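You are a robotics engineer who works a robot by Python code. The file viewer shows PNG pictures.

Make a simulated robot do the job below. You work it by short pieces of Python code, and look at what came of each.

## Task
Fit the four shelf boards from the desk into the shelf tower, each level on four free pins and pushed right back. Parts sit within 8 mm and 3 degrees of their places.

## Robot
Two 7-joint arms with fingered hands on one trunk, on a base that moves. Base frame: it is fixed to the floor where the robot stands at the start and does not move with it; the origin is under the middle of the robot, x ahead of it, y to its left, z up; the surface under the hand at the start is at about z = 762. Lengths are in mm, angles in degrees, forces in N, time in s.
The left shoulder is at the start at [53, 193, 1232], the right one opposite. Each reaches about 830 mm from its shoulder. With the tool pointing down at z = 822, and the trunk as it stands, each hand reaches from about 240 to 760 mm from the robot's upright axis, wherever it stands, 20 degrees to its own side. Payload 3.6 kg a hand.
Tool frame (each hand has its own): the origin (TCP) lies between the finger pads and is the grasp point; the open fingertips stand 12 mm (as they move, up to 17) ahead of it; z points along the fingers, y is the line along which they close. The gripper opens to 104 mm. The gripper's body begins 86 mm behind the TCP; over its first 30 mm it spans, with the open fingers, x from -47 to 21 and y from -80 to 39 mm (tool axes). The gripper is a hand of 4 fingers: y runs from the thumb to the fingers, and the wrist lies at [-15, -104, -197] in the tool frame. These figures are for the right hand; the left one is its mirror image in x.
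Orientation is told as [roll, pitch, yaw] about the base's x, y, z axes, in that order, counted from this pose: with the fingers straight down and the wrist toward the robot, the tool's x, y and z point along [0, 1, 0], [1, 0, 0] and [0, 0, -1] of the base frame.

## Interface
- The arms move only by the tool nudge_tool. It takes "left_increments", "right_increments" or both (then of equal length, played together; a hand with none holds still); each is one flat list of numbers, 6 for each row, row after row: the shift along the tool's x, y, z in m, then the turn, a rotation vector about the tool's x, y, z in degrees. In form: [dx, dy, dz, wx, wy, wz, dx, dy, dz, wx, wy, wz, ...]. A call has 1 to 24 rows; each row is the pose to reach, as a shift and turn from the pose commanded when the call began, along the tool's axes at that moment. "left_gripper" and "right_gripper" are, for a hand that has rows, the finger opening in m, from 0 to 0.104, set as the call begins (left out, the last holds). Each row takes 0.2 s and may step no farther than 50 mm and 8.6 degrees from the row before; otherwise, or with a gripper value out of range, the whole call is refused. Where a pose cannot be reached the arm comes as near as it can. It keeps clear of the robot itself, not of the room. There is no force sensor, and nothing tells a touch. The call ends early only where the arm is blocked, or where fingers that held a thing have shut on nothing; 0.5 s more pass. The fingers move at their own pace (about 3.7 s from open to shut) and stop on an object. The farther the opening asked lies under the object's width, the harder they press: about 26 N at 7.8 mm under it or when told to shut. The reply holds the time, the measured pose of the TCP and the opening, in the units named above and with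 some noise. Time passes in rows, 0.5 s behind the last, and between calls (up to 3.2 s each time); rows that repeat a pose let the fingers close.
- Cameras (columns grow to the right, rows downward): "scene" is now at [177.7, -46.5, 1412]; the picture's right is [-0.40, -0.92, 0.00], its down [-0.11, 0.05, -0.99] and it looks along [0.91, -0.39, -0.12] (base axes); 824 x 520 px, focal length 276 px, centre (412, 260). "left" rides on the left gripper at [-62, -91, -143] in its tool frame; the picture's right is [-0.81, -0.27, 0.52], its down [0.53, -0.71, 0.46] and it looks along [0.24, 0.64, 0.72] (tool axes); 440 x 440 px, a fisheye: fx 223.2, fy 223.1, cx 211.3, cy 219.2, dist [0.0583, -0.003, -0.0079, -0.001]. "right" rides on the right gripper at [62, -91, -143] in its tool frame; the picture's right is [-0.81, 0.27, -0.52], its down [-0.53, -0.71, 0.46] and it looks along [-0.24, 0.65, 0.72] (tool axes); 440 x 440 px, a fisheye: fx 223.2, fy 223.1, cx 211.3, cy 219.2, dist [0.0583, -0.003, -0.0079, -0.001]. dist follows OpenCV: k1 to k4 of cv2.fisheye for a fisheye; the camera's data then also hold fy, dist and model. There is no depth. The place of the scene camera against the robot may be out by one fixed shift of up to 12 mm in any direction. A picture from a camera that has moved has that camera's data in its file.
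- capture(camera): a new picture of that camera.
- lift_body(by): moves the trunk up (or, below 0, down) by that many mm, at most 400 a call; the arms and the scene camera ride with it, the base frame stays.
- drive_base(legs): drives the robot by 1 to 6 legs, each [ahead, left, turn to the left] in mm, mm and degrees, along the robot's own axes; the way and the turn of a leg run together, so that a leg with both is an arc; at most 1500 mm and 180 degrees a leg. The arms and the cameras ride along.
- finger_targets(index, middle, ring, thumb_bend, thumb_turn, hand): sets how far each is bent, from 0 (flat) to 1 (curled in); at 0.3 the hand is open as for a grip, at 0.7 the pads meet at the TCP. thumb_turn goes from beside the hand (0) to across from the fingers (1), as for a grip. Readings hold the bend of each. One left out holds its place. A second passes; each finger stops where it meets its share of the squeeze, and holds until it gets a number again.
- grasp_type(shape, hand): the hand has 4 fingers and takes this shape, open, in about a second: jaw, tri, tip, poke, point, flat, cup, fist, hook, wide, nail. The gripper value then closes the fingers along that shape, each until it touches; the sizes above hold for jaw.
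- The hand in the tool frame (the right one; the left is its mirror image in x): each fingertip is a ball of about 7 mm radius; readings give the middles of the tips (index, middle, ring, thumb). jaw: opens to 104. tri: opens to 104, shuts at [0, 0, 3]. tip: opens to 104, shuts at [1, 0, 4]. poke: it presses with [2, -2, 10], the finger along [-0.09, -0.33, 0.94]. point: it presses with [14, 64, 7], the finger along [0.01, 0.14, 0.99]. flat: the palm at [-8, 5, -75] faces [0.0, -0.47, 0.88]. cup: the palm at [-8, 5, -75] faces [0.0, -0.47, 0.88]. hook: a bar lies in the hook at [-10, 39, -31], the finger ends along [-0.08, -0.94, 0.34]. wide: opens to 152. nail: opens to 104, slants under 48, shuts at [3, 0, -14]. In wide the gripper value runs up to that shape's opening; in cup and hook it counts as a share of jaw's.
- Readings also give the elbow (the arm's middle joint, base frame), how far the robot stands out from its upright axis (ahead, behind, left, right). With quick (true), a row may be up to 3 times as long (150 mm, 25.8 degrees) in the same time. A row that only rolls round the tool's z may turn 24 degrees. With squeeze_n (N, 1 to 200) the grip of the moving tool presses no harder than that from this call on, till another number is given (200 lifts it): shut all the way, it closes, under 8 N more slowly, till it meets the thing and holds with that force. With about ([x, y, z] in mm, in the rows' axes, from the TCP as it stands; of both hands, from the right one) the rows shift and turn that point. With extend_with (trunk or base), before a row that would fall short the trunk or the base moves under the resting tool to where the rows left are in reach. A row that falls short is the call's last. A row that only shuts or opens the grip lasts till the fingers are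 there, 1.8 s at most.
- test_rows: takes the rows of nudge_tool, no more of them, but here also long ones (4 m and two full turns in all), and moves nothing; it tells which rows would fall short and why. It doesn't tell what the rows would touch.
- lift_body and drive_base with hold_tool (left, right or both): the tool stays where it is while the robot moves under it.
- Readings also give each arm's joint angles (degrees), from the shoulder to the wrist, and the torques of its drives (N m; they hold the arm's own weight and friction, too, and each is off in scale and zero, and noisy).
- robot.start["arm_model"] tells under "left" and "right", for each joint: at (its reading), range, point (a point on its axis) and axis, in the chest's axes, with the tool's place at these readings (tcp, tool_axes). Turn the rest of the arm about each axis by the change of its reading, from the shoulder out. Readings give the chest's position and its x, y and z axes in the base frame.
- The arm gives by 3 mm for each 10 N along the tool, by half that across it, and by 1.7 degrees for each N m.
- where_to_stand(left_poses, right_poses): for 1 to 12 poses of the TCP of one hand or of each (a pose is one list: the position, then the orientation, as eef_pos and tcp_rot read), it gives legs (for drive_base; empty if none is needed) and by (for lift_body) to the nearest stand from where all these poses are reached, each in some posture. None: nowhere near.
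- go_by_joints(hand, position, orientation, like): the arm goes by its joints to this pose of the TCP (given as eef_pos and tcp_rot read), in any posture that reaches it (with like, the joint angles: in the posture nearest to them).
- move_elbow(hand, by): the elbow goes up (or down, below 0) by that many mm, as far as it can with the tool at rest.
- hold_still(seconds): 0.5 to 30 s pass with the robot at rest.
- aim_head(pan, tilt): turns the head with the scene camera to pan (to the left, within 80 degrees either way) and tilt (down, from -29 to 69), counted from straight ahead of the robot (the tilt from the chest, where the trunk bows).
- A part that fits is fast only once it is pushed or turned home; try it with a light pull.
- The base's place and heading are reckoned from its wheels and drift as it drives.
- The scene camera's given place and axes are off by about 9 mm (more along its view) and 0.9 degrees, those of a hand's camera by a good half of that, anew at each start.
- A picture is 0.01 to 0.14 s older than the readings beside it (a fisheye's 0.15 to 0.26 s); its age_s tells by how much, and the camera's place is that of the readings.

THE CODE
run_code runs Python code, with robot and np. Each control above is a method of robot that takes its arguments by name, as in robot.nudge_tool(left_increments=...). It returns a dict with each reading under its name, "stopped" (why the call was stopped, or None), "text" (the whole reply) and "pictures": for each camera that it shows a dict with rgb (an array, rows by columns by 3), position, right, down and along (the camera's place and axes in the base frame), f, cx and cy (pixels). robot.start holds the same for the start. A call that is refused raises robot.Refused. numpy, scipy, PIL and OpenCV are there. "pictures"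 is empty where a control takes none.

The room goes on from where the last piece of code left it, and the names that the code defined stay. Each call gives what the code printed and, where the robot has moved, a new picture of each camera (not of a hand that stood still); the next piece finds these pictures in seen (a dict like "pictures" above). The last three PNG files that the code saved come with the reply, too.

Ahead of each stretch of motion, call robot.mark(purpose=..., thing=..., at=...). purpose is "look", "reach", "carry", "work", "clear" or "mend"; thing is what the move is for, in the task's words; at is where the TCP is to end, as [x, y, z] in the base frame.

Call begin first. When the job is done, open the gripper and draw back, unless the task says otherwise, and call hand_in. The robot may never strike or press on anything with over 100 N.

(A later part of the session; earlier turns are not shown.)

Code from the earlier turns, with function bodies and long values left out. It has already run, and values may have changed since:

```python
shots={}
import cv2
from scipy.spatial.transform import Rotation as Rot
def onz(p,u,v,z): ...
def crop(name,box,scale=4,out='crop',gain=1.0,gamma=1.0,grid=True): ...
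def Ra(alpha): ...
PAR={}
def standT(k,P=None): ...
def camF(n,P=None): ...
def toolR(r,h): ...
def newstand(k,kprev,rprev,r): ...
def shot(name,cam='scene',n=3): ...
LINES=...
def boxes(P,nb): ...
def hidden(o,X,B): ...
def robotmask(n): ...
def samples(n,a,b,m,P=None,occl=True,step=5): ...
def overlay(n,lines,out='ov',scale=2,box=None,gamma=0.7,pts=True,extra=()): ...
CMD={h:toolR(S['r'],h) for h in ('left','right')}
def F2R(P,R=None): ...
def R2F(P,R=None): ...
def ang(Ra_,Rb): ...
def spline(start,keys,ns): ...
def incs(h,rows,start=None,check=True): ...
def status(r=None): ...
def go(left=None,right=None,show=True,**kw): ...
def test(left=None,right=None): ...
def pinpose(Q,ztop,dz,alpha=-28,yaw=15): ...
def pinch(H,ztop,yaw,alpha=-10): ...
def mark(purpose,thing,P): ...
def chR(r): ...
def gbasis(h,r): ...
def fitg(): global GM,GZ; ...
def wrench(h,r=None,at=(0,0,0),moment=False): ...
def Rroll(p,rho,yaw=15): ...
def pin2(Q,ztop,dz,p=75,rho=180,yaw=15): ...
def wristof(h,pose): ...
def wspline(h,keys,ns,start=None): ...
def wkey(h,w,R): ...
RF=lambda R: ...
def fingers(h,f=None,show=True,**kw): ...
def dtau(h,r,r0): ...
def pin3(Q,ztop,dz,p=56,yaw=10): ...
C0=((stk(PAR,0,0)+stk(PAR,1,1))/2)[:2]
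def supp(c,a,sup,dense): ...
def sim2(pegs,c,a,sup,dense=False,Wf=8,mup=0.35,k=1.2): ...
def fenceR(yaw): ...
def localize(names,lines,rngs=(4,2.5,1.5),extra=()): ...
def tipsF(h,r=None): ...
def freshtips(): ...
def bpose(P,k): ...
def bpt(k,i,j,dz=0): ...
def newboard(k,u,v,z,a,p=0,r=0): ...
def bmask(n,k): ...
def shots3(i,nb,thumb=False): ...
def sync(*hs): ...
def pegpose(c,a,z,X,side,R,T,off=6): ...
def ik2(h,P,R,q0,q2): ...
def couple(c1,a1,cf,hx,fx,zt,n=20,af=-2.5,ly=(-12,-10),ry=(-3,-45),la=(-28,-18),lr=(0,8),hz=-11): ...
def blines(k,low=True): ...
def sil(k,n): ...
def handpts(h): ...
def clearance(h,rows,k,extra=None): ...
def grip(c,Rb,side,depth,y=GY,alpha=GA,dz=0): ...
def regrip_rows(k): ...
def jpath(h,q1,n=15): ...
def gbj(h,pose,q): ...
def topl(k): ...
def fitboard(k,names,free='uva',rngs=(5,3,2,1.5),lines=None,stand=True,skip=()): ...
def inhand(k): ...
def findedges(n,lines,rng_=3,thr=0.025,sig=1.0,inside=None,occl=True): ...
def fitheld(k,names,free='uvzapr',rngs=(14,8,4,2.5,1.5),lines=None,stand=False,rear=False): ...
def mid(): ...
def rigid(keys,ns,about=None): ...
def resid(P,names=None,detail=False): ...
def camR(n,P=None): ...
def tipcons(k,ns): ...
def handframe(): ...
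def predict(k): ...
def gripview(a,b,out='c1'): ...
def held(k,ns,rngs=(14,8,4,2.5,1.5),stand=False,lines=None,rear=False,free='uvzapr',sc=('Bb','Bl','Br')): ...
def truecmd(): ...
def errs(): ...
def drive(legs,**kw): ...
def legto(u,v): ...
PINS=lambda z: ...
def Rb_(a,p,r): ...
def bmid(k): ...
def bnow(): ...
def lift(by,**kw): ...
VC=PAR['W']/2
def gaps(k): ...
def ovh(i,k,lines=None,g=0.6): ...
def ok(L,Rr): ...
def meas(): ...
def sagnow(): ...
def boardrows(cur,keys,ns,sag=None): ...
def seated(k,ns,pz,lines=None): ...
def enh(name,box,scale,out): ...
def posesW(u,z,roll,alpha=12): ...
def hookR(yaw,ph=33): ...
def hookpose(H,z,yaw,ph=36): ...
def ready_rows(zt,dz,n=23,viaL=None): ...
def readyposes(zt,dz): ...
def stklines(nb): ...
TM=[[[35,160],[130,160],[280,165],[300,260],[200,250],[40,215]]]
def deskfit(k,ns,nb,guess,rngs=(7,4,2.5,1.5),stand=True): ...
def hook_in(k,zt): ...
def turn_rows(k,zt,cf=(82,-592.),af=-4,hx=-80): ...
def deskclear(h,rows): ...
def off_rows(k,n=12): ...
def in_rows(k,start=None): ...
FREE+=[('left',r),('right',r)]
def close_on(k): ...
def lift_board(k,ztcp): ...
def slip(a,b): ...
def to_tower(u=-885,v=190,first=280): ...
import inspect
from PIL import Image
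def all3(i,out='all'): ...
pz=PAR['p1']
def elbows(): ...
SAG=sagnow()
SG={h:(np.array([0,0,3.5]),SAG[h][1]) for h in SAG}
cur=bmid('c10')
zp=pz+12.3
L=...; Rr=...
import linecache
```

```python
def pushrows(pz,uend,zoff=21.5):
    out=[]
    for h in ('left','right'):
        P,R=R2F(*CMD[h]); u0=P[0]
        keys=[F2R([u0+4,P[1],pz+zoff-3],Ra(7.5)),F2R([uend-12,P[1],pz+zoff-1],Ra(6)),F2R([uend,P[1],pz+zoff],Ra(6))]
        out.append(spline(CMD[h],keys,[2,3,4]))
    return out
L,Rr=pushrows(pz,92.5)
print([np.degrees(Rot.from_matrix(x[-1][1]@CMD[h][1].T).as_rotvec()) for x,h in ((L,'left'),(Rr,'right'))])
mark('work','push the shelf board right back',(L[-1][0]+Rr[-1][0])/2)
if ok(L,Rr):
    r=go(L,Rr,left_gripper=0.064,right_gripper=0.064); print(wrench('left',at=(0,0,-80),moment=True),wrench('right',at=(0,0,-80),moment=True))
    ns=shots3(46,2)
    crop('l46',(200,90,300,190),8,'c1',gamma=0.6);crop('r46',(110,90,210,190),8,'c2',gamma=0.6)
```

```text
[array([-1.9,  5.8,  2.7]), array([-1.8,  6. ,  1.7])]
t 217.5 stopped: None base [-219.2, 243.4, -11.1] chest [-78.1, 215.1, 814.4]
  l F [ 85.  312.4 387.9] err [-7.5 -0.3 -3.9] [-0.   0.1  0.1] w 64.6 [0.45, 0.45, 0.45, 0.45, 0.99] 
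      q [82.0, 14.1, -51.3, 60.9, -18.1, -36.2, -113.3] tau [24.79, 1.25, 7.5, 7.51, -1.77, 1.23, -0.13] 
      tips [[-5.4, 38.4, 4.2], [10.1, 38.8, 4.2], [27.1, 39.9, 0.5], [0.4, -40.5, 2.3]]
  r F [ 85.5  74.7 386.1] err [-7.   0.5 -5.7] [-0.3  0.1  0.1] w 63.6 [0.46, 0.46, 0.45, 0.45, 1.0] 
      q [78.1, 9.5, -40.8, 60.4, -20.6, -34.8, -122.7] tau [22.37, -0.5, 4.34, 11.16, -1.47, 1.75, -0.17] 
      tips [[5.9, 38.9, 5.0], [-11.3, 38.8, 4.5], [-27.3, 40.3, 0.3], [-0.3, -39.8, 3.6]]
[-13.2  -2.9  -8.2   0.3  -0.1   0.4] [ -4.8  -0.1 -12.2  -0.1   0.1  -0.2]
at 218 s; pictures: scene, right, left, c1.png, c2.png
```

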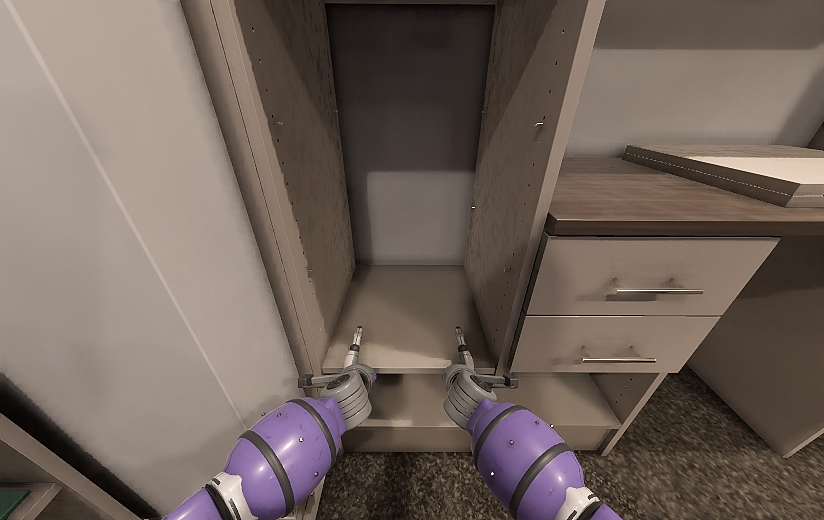

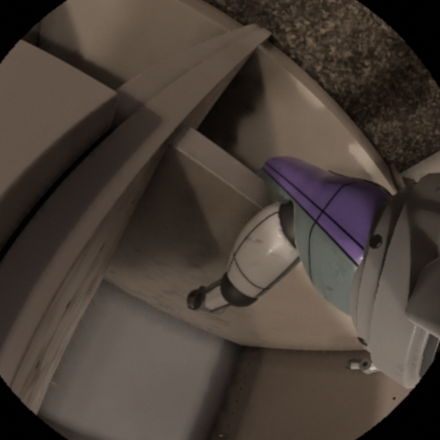

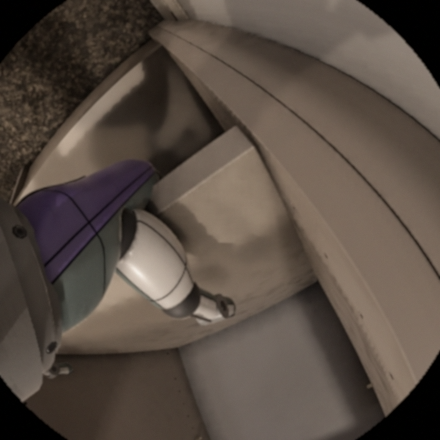

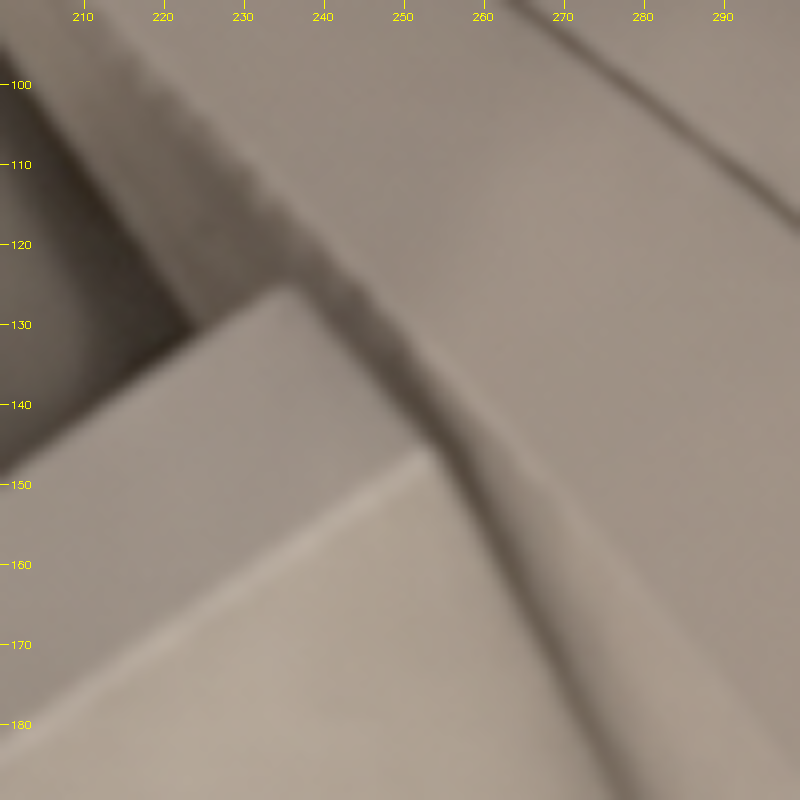

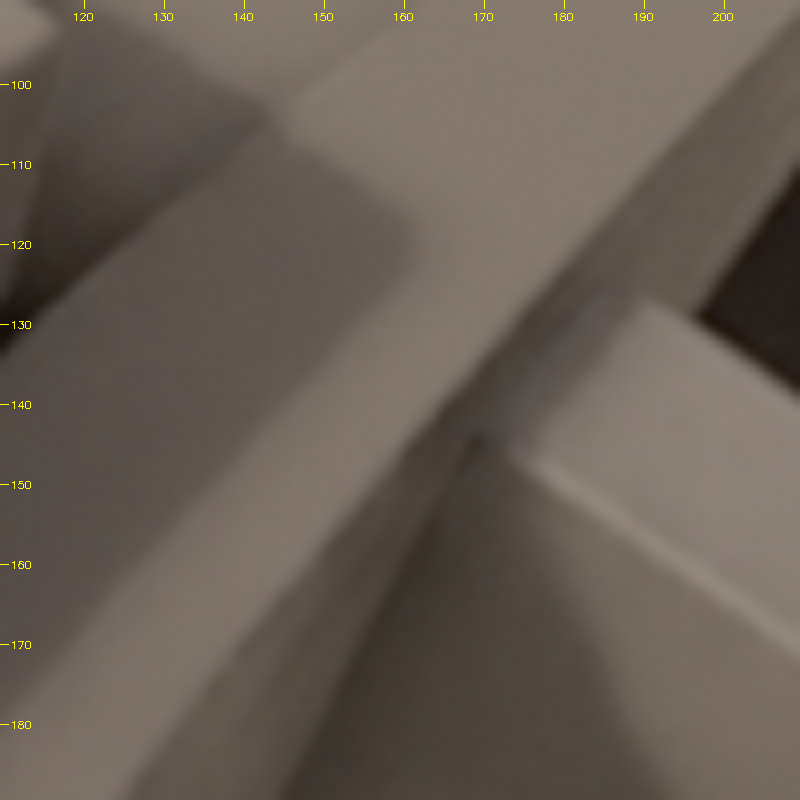

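```python
def pair(names,box,scale,out,g=0.6):
    x0,y0,x1,y1=box; ims=[]
    for n in names:
        a=shots[n]['rgb'].astype(float)[y0:y1,x0:x1]; lo,hi=np.percentile(a,1),np.percentile(a,99.5); a=(np.clip((a-lo)/(hi-lo),0,1)*255).astype('uint8')
        ims.append(cv2.resize(a,None,fx=scale,fy=scale,interpolation=cv2.INTER_CUBIC))
    Image.fromarray(np.hstack(ims)).save(out+'.png')
pair(['l30','l46'],(210,100,280,170),9,'c1'); pair(['r30','r46'],(140,100,210,170),9,'c2')
pair(['s45','s46'],(310,250,510,400),4,'c3')
```

```text
at 218 s; pictures: c1.png, c2.png, c3.png
```

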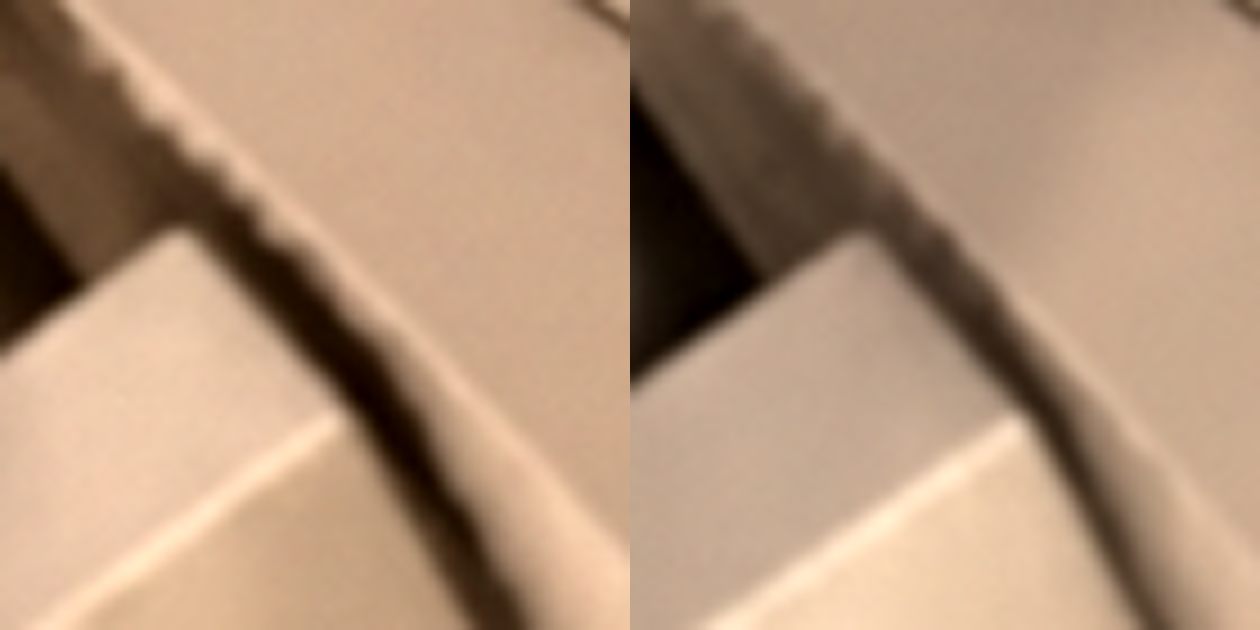

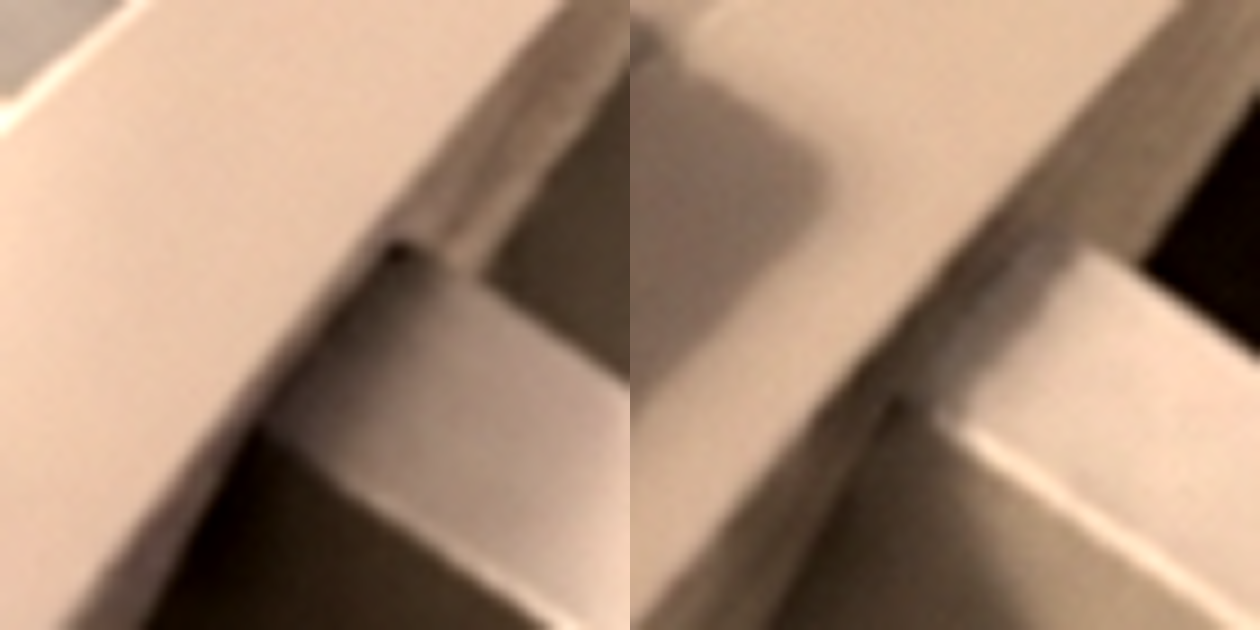

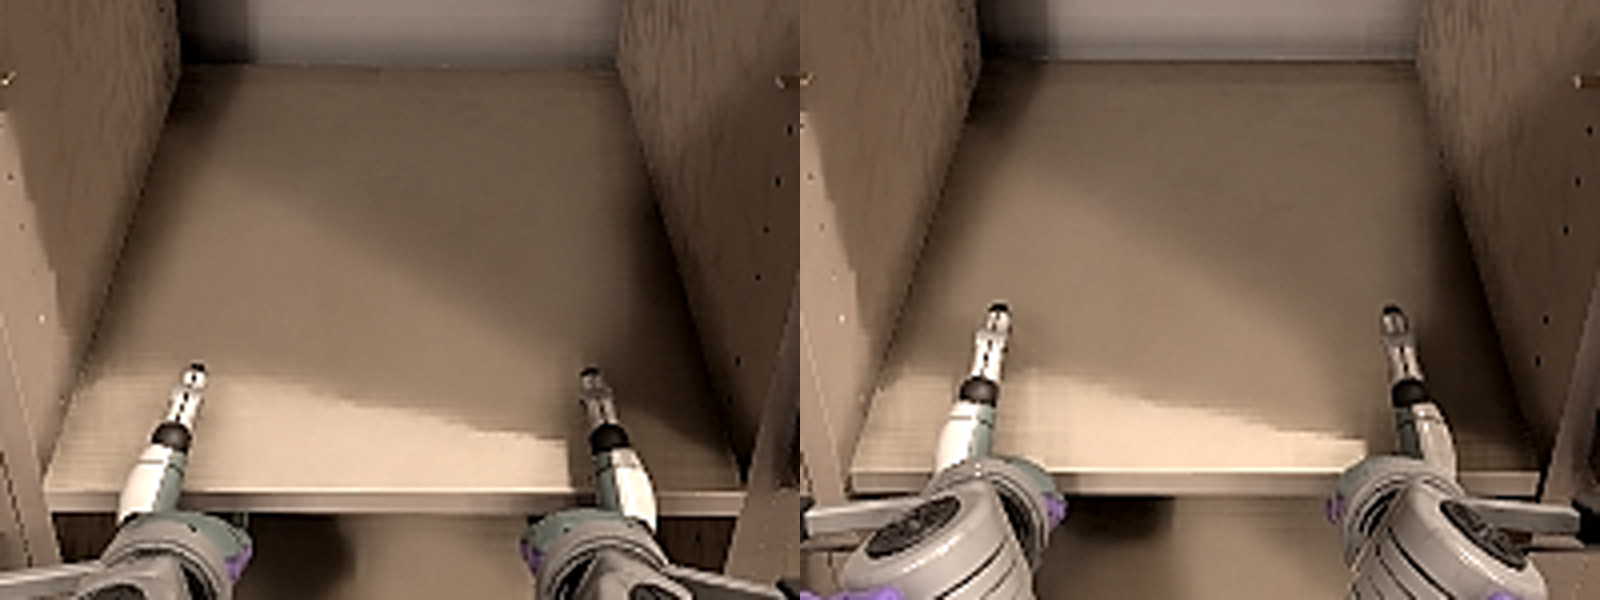

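```python
def rowedge(n,x0,x1,y0,y1):
    a=shots[n]['rgb'].astype(float).mean(2)[y0:y1,x0:x1].mean(1); return np.round(a,0)
print(rowedge('s45',385,430,362,386)); print(rowedge('s46',385,430,362,386))
for n,y in (('s45',377.5),('s46',373.3)): print(onz(camF(n),410,y,374.7))
bl=seated('f1',ns,pz)
```

```text
[161. 161. 161. 161. 161. 161. 162. 162. 162. 161. 181. 115. 122. 124. 124. 134.  82.  68.  74.  75.  75.  77.  77.  78.]
[160. 160. 160. 160. 160. 176. 122. 117. 120. 120. 128.  96.  50.  61.  62.  65.  64.  67.  69.  71.  72.  75.  77.  81.]
[ -7.8 190.9 374.7]
[  3.  190.8 374.7]
front edge u 3.3 (fitted shelves: 3.9), underside over pin axis 2.5, yaw/pitch/roll [-0.64, 0.05, -0.15]
at 218 s; pictures: none, as the robot has not moved
```

```python
for k in range(65,76):
    k='code%d'%k
    if k in linecache.cache:
        src=''.join(linecache.cache[k][2]); 
        import re
        # drop defs
        out=[];skip=False
        for l in src.split('\n'):
            if l.startswith('def '): skip=True; out.append(l[:60]+' ...'); continue
            if skip and (l.startswith(' ') or not l.strip()): continue
            skip=False; out.append(l)
        print('#####',k); print('\n'.join(out)[:1500])
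```

```text
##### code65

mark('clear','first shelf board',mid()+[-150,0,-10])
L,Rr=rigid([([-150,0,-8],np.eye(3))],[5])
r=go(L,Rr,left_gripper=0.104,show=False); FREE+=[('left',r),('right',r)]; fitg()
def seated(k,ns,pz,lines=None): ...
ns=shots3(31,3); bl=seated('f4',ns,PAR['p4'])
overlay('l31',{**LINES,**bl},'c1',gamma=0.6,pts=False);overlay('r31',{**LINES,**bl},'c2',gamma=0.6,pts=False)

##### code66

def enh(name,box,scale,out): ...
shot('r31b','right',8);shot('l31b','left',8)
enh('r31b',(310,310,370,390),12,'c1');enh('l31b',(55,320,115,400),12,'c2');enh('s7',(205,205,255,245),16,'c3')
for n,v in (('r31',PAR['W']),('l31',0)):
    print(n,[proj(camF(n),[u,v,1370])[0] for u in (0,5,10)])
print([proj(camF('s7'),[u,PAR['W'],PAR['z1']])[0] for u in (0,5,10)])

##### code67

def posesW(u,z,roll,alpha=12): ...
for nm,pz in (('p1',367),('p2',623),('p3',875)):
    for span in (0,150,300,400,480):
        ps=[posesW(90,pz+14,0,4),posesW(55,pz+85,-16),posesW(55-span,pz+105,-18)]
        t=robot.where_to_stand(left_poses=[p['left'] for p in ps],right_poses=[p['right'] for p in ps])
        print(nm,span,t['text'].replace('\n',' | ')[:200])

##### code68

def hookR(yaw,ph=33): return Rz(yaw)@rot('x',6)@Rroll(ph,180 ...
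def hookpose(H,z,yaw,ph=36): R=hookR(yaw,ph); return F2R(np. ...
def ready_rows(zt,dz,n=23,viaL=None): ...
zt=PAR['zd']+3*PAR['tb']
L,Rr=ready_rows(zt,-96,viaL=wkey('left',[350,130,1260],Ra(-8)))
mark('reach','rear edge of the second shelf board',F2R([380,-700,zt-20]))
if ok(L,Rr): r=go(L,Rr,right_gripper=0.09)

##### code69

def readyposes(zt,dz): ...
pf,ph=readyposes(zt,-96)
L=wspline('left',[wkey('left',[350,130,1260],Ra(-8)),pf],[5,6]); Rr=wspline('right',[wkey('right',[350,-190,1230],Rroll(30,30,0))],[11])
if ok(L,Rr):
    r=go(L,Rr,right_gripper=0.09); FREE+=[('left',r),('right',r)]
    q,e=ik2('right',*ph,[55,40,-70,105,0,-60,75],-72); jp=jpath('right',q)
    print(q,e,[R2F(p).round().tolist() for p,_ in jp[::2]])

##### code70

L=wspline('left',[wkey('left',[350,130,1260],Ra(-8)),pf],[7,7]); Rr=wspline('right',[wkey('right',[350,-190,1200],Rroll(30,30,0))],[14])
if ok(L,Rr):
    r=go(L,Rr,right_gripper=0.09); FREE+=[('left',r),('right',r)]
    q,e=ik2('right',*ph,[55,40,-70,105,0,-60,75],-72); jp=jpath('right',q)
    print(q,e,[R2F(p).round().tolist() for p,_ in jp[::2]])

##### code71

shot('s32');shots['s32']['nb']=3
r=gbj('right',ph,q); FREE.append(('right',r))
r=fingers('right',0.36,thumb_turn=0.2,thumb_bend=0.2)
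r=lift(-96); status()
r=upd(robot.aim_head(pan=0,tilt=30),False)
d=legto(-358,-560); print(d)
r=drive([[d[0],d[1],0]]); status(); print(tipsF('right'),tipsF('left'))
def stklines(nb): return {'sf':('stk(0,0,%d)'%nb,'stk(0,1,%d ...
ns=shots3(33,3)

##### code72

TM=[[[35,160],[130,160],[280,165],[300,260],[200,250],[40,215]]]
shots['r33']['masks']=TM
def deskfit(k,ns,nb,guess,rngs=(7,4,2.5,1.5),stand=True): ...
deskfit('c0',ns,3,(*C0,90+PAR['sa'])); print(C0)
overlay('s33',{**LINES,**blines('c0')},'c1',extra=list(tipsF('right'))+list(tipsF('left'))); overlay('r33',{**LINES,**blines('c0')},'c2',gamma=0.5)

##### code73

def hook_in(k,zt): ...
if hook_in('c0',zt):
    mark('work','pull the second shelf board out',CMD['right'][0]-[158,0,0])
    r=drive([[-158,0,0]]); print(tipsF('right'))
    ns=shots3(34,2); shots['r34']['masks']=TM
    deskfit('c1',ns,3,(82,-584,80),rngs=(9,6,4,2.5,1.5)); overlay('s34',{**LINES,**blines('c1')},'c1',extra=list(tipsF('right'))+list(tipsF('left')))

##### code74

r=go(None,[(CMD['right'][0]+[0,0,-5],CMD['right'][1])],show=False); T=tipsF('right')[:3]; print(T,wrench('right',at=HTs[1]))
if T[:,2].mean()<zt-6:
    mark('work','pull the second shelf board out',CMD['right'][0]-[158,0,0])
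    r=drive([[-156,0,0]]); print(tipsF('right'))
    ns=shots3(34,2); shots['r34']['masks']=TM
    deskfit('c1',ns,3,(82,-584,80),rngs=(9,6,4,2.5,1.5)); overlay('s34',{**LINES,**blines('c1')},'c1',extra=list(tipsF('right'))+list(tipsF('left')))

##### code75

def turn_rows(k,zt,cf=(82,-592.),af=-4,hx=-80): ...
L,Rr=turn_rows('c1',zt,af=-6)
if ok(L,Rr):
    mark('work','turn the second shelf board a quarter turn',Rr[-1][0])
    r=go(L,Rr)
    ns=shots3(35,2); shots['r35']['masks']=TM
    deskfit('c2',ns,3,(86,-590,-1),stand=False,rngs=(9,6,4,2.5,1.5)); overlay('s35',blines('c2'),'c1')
at 218 s; pictures: none, as the robot has not moved
```

```python
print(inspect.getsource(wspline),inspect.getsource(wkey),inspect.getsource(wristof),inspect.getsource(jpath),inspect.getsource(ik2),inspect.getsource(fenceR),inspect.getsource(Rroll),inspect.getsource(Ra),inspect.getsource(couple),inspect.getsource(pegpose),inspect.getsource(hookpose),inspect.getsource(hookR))
zt=PAR['zd']+2*PAR['tb']; pf,ph=readyposes(zt,380); print(pf[0],wristof('left',pf),ph[0],wristof('right',ph))
def leave_rows(pf,wr,n=14):
    a=(CMD['left'][0]+[-125,0,-5],CMD['left'][1]); b=(CMD['right'][0]+[-125,0,-5],CMD['right'][1])
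    return wspline('left',[a,pf],[4,n]),wspline('right',[b,wkey('right',wr,Rroll(30,30,0))],[4,n])
L,Rr=leave_rows(pf,[380,-190,600])
print(np.array([R2F(p) for p,_ in L]).round(),np.array([R2F(p) for p,_ in Rr]).round())
test(L,Rr)
```

```text
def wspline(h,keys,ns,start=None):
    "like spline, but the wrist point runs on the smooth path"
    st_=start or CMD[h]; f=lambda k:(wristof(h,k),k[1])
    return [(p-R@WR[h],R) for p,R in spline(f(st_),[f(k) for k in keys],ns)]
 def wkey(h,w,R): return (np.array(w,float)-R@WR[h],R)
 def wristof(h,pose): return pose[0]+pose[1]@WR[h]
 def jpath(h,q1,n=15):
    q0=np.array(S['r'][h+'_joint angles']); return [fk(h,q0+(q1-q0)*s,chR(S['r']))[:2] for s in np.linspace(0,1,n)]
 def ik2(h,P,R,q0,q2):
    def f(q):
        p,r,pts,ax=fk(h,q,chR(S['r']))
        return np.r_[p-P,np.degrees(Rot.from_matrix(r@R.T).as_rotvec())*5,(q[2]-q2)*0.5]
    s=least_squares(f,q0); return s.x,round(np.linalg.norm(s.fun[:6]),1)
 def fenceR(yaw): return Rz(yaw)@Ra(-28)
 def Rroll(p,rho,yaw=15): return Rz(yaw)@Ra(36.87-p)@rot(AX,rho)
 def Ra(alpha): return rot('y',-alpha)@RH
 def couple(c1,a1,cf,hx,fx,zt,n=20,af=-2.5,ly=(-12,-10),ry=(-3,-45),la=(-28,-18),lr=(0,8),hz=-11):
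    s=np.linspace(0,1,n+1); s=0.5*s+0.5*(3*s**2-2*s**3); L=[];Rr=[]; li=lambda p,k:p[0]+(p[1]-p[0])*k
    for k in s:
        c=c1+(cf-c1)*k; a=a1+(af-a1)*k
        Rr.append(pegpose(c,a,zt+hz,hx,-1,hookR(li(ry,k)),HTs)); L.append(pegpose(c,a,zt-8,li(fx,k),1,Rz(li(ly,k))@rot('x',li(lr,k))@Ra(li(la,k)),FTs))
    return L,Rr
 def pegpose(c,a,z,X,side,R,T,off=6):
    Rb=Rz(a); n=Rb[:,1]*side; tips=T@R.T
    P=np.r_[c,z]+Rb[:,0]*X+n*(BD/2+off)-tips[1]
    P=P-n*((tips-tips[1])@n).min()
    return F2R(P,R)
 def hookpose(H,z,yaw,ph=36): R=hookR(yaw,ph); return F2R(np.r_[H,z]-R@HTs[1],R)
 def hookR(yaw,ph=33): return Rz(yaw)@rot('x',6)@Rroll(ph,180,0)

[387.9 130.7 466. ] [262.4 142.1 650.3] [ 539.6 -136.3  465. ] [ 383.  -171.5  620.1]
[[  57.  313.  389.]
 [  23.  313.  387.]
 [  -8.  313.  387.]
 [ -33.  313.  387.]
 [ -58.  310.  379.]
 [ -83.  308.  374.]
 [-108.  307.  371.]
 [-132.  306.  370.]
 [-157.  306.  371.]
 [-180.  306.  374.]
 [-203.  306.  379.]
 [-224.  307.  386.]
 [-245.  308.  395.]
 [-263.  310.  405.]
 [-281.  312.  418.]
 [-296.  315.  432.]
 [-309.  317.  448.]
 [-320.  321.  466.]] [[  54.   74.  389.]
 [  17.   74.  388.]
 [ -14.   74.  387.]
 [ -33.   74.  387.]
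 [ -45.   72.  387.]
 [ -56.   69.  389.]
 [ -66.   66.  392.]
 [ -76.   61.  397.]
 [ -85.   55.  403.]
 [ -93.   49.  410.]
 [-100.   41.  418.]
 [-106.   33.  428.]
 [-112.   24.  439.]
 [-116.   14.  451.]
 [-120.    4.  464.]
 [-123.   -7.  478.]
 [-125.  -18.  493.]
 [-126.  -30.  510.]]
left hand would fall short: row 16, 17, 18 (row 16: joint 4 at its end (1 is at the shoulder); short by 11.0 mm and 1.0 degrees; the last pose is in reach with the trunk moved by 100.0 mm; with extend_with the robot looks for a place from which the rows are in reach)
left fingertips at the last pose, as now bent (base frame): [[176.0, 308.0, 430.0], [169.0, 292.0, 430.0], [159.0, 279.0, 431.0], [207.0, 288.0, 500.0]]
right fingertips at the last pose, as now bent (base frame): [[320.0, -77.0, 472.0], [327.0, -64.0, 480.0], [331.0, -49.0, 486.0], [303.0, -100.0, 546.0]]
at 218 s; pictures: scene
```

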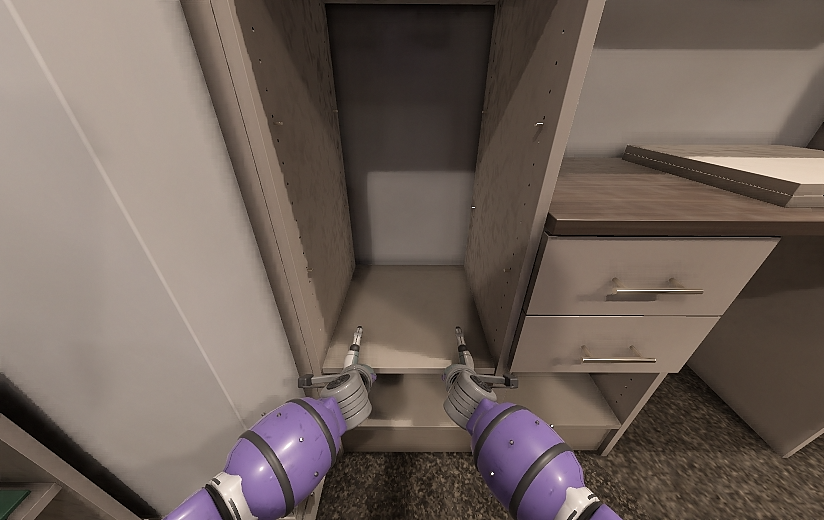

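```python
mark('clear','second shelf board',mid()+[-170,0,-6])
L,Rr=rigid([([-170,0,-6],np.eye(3))],[5])
if ok(L,Rr):
    r=go(L,Rr,left_gripper=0.104,right_gripper=0.09); FREE+=[('left',r),('right',r)]; fitg()
    ns=shots3(47,2); bl=seated('f1',ns,pz)
    pair(['r31b','r47'],(300,300,380,400),7,'c1'); pair(['l31b','l47'],(45,310,125,410),7,'c2')
```

```text
t 219.0 stopped: None base [-218.9, 243.3, -11.1] chest [-77.7, 215.2, 814.3]
  l F [-79.1 314.2 384.6] err [-0.9  1.6 -1.2] [-0.   0.2  0.1] w 97.5 [0.31, 0.3, 0.3, 0.34, 0.97] 
      q [58.4, 27.7, -51.6, 99.3, -29.1, -53.1, -108.2] tau [8.78, 1.0, 3.69, 6.0, -0.75, 0.18, 0.14] 
      tips [[-5.6, 57.0, 2.7], [11.1, 59.4, 3.9], [26.5, 59.1, 0.4], [0.1, -59.3, 1.6]]
  r F [-77.3  75.6 384. ] err [ 0.9  1.6 -1.8] [-0.2  0.  -0.1] w 91.8 [0.36, 0.35, 0.36, 0.34, 0.98] 
      q [51.1, 19.5, -39.9, 98.4, -31.0, -48.4, -119.8] tau [7.41, 0.48, 2.05, 7.44, -0.6, 0.5, 0.02] 
      tips [[5.8, 52.1, 4.6], [-11.0, 52.2, 4.0], [-27.2, 51.9, 0.0], [-0.1, -52.6, 2.6]]
[2.68, 0.83, 0.78, 0.38, 0.17] rms 1.38
front edge u 5.4 (fitted shelves: 3.9), underside over pin axis 0.6, yaw/pitch/roll [-0.01, 0.07, -0.2]
at 222 s; pictures: scene, right, left, c1.png, c2.png
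```

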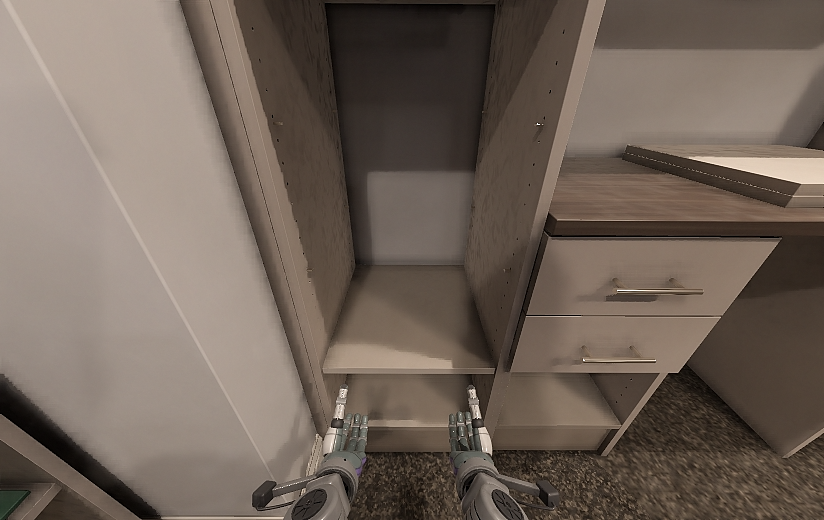

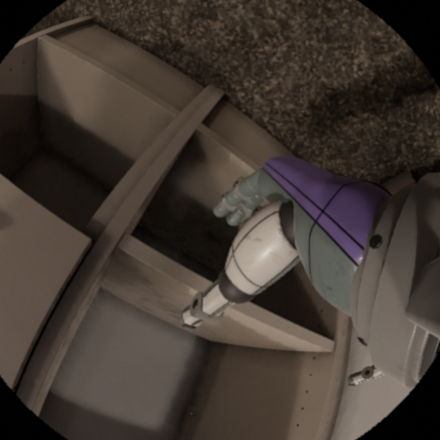

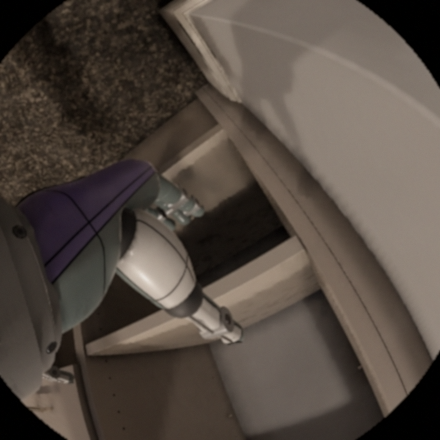

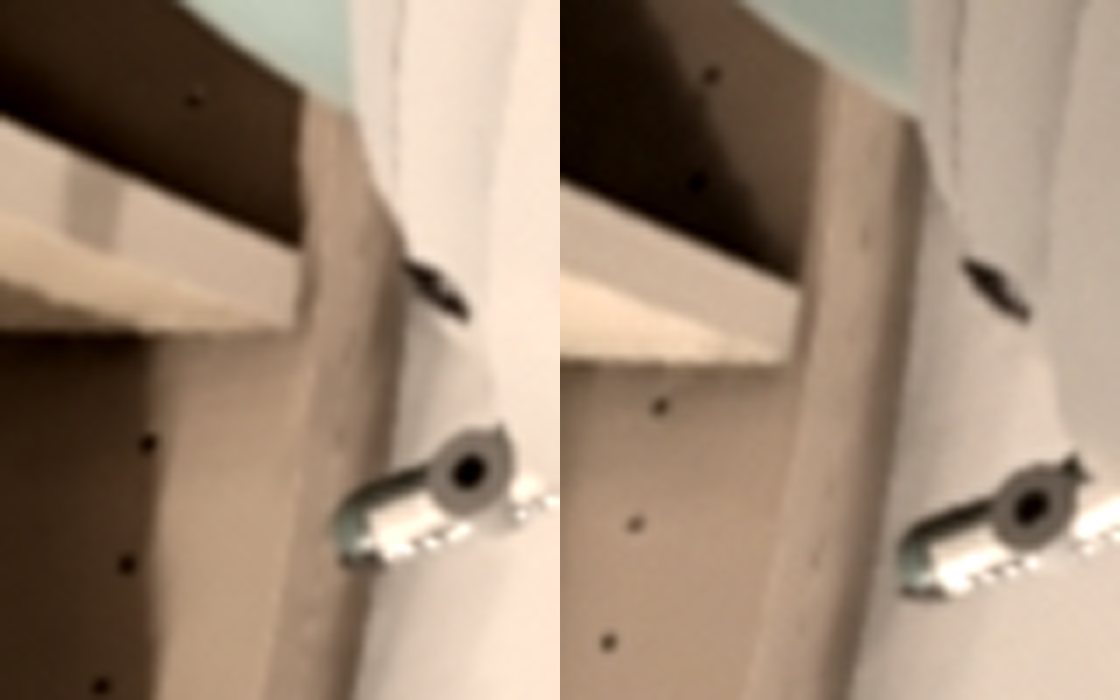

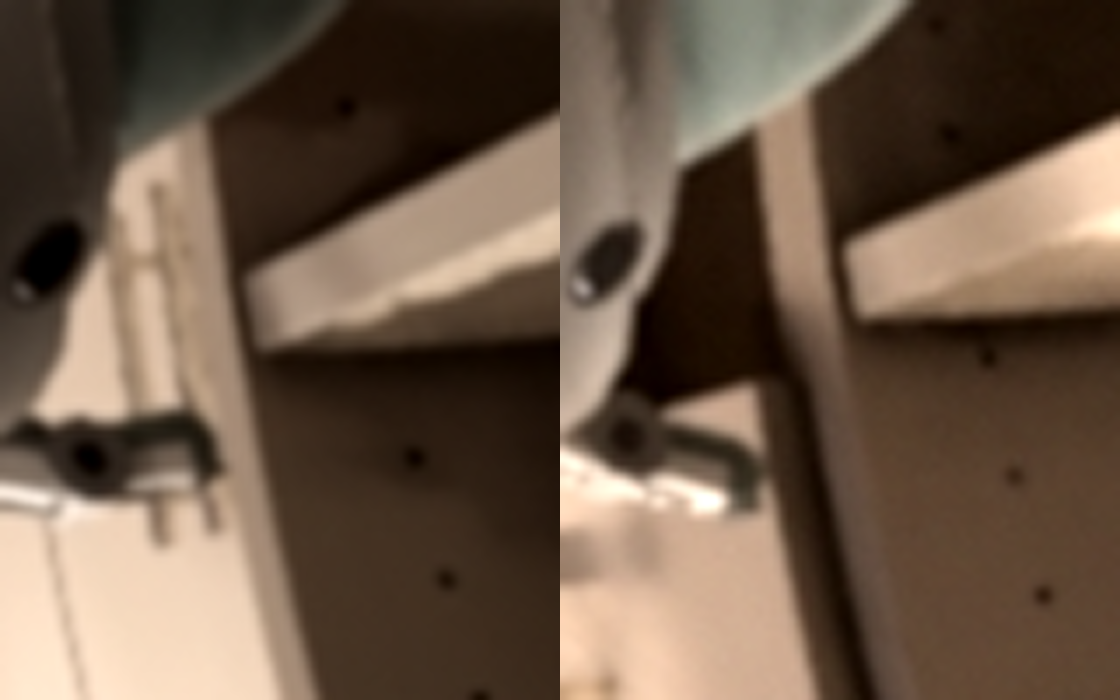

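```python
zt=PAR['zd']+2*PAR['tb']
mark('reach','rear edge of the third shelf board',F2R([380,-700,zt-20]))
r=lift(380); status()
pf,ph=readyposes(zt,0); print(wristof('right',CMD['right']),wristof('right',ph),wristof('left',CMD['left']),wristof('left',pf))
L=wspline('left',[pf],[11]); Rr=wspline('right',[wkey('right',[360,-190,990],Rroll(30,30,0))],[11])
test(L,Rr)
q,e=ik2('right',*ph,[55,40,-70,105,0,-60,75],-72); jp=jpath('right',q)
print(q,e,[R2F(p).round().tolist() for p,_ in jp[::2]])
```

```text
trunk [-419.0, 118.0] chest [  49.4    0.9 1193.9] pitch 26.7 out [649.0, 260.0, 370.0, 358.0]
t 227.3 stopped: None base [-218.9, 243.3, -11.1] chest [-170.2, 234.7, 1193.9]
  l F [-78.6 313.9 764.7] err [-0.8  1.5 -1.3] [-0.  -0.1 -0.2] w 97.5 [0.31, 0.3, 0.3, 0.34, 0.97] 
      q [53.4, 23.0, -57.5, 79.7, -22.4, -45.8, -105.0] tau [12.17, 1.45, 4.37, 5.6, -0.53, 0.04, 0.05] 
      tips [[-5.6, 57.0, 2.7], [11.1, 59.4, 3.9], [26.5, 59.1, 0.4], [0.1, -59.3, 1.6]]
  r F [-78.   74.4 764.8] err [-0.1 -0.4 -1.4] [-0.2  0.1 -0. ] w 91.8 [0.36, 0.35, 0.36, 0.34, 0.98] 
      q [51.0, 20.5, -53.1, 79.5, -23.5, -45.5, -109.0] tau [11.38, 1.76, 3.32, 6.86, -0.5, 0.22, -0.07] 
      tips [[5.8, 52.1, 4.6], [-11.0, 52.2, 4.0], [-27.2, 51.9, 0.0], [-0.1, -52.6, 2.6]]
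[ 422.6 -100.4  849.1] [ 383.  -171.5 1000.1] [422.9 107.2 848.9] [ 262.4  142.1 1030.3]
every row is in reach
left fingertips at the last pose, as now bent (base frame): [[167.0, 312.0, 794.0], [161.0, 296.0, 792.0], [151.0, 283.0, 794.0], [214.0, 286.0, 898.0]]
right fingertips at the last pose, as now bent (base frame): [[304.0, -69.0, 850.0], [311.0, -56.0, 858.0], [314.0, -41.0, 865.0], [280.0, -102.0, 947.0]]
[ 71.6  50.4 -72.  116.5   6.4 -61.2  79.9] 0.0 [[-78.0, 75.0, 764.0], [-77.0, 54.0, 784.0], [-83.0, 39.0, 796.0], [-95.0, 32.0, 804.0], [-111.0, 33.0, 810.0], [-130.0, 39.0, 818.0], [-149.0, 47.0, 829.0], [-168.0, 54.0, 845.0]]
at 228 s; pictures: scene, right, left
```

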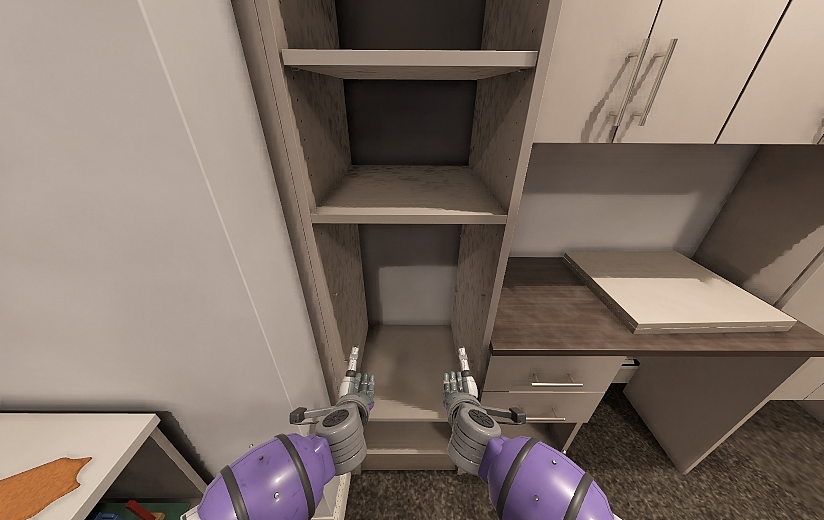

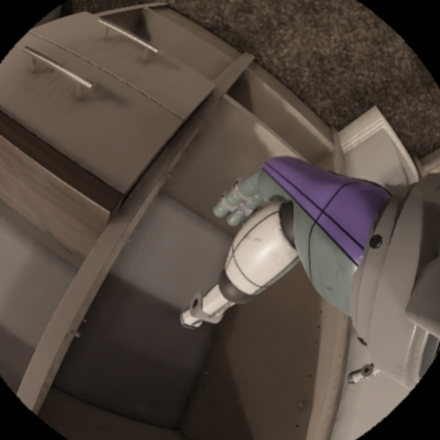

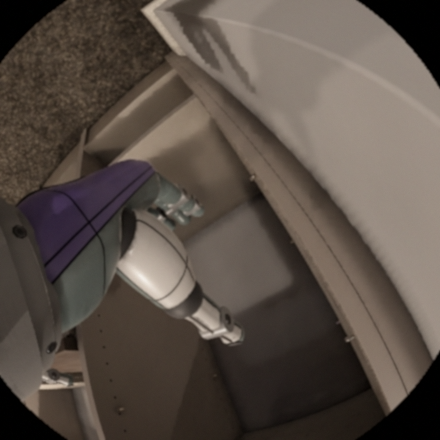

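```python
for i in (33,34,35): print(i,shots['r%d'%i]['read']['right_joint angles'],chR(shots['r%d'%i]['read'])[0])
r=go(L,Rr,show=False); FREE+=[('left',r),('right',r)]
jp=jpath('right',q); print([R2F(p).round().tolist() for p,_ in jp[::2]])
assert max(R2F(p)[0] for p,_ in jp)<-70
r=gbj('right',ph,q); FREE.append(('right',r))
r=fingers('right',0.36,thumb_turn=0.2,thumb_bend=0.2); status()
print(tipsF('right'),tipsF('left')); print(legto(-368,-560))
```

```text
33 [39.5, 30.3, -30.5, 115.0, 4.8, -64.0, 44.0] [  41.3    2.4 1215.5]
34 [72.3, 5.5, -35.8, 40.8, 12.0, -29.2, 28.6] [  40.8    1.2 1217. ]
35 [25.8, 12.5, -33.0, 110.2, -43.9, -86.1, 77.9] [  39.9    1.  1215.4]
[[-144.0, -28.0, 902.0], [-146.0, -18.0, 892.0], [-150.0, -6.0, 879.0], [-155.0, 7.0, 867.0], [-161.0, 22.0, 856.0], [-166.0, 35.0, 848.0], [-169.0, 47.0, 844.0], [-168.0, 54.0, 845.0]]
right None [0.36, 0.36, 0.36, 0.25, 0.75] [[5.8, 52.1, 4.6], [-11.0, 51.1, 3.1], [-27.2, 51.9, 0.0], [40.8, -69.5, -7.5]] 110.8
t 238.3 stopped: None base [-218.9, 243.3, -11.1] chest [-170.1, 234.7, 1193.6]
  l F [-317.3  318.1  844.3] err [ 2.3 -2.9 -1.7] [-0.1  0.1 -0.1] w 97.5 [0.31, 0.3, 0.3, 0.34, 0.97] 
      q [49.8, 48.6, -59.1, 140.8, 23.2, -90.8, -120.0] tau [7.39, 3.88, 4.27, 4.76, -0.35, 0.1, 0.12] 
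      tips [[-5.6, 57.0, 2.7], [11.1, 59.4, 3.9], [26.5, 59.1, 0.4], [0.1, -59.3, 1.6]]
  r F [-167.7   54.2  844.5] err [-0.   0.1 -0.5] [-0.2 -0.1 -0. ] w 110.8 [0.36, 0.36, 0.36, 0.25, 0.75] 
      q [68.9, 49.6, -68.7, 116.4, 6.2, -61.5, 77.7] tau [11.01, 5.9, 5.13, 4.49, -0.6, 0.35, 0.1] 
      tips [[5.8, 52.1, 4.6], [-11.0, 51.1, 3.1], [-27.2, 51.9, 0.0], [40.8, -69.5, -7.5]]
[[-116.7   60.2  856. ]
 [-117.7   43.3  855.5]
 [-117.4   26.9  857. ]
 [-237.3   94.4  835.3]] [[-340.1  328.6  792.7]
 [-343.6  312.3  790.1]
 [-349.7  297.8  792. ]
 [-288.6  311.9  895.9]]
[ 338.8 -750.2]
at 238 s; pictures: scene, right, left
```

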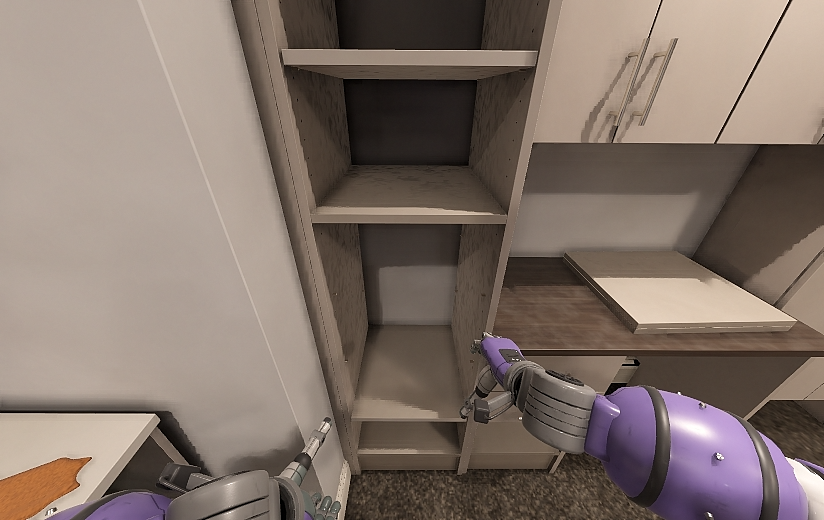

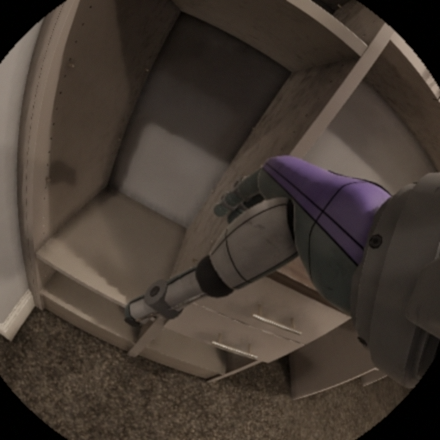

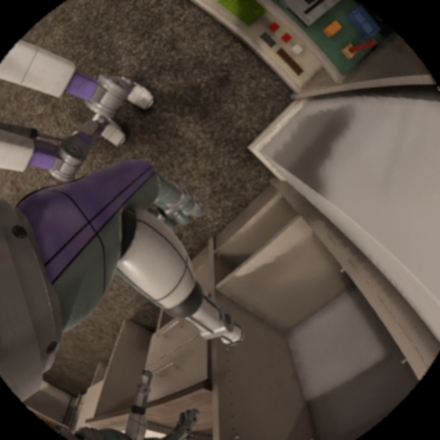

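```python
r=drive([[338,-742,0.8]]); print(tipsF('right'),tipsF('left'))
ns=shots3(48,2); shots['r48']['masks']=TM
deskfit('d0',ns,2,(*C0,90+PAR['sa']),rngs=(10,7,4,2.5,1.5)); elbows()
overlay('s48',{**LINES,**blines('d0')},'c1',extra=list(tipsF('right'))+list(tipsF('left'))); overlay('r48',{**LINES,**blines('d0')},'c2',gamma=0.5)
```

```text
stand S8 [-342.9, -539.8, 2.2]
[[ 252.5 -649.2  856.6]
 [ 252.2 -666.1  856. ]
 [ 253.2 -682.5  857.6]
 [ 131.8 -566.6  896.3]] [[  17.5 -388.1  793.3]
 [  14.7 -404.6  790.6]
 [   9.3 -419.3  792.5]
 [  69.5 -402.6  896.5]]
{'uS8': -342.81, 'vS8': -542.86, 'aS8': 1.95, 'd0u': 224.32, 'd0v': -622.47, 'd0a': 91.53} nuis [-1.4 -1.3  0.2  0.1 -0.  -0.   0.2  0.8  0.4  0.  -0.   0. ]
tips in board R [[-34.0, -27.0, 57.0], [-50.0, -26.0, 56.0], [-67.0, -26.0, 58.0]] L [[235.0, 200.0, -7.0], [219.0, 203.0, -9.0], [204.0, 209.0, -7.0]]
left_elbow [169.3 407.8 982.8] F [-187.4 -129.5  982.8]
right_elbow [ 225.5 -414.9 1025.7] F [-103.3 -949.9 1025.7]
at 250 s; pictures: scene, right, left, c1.png, c2.png
```

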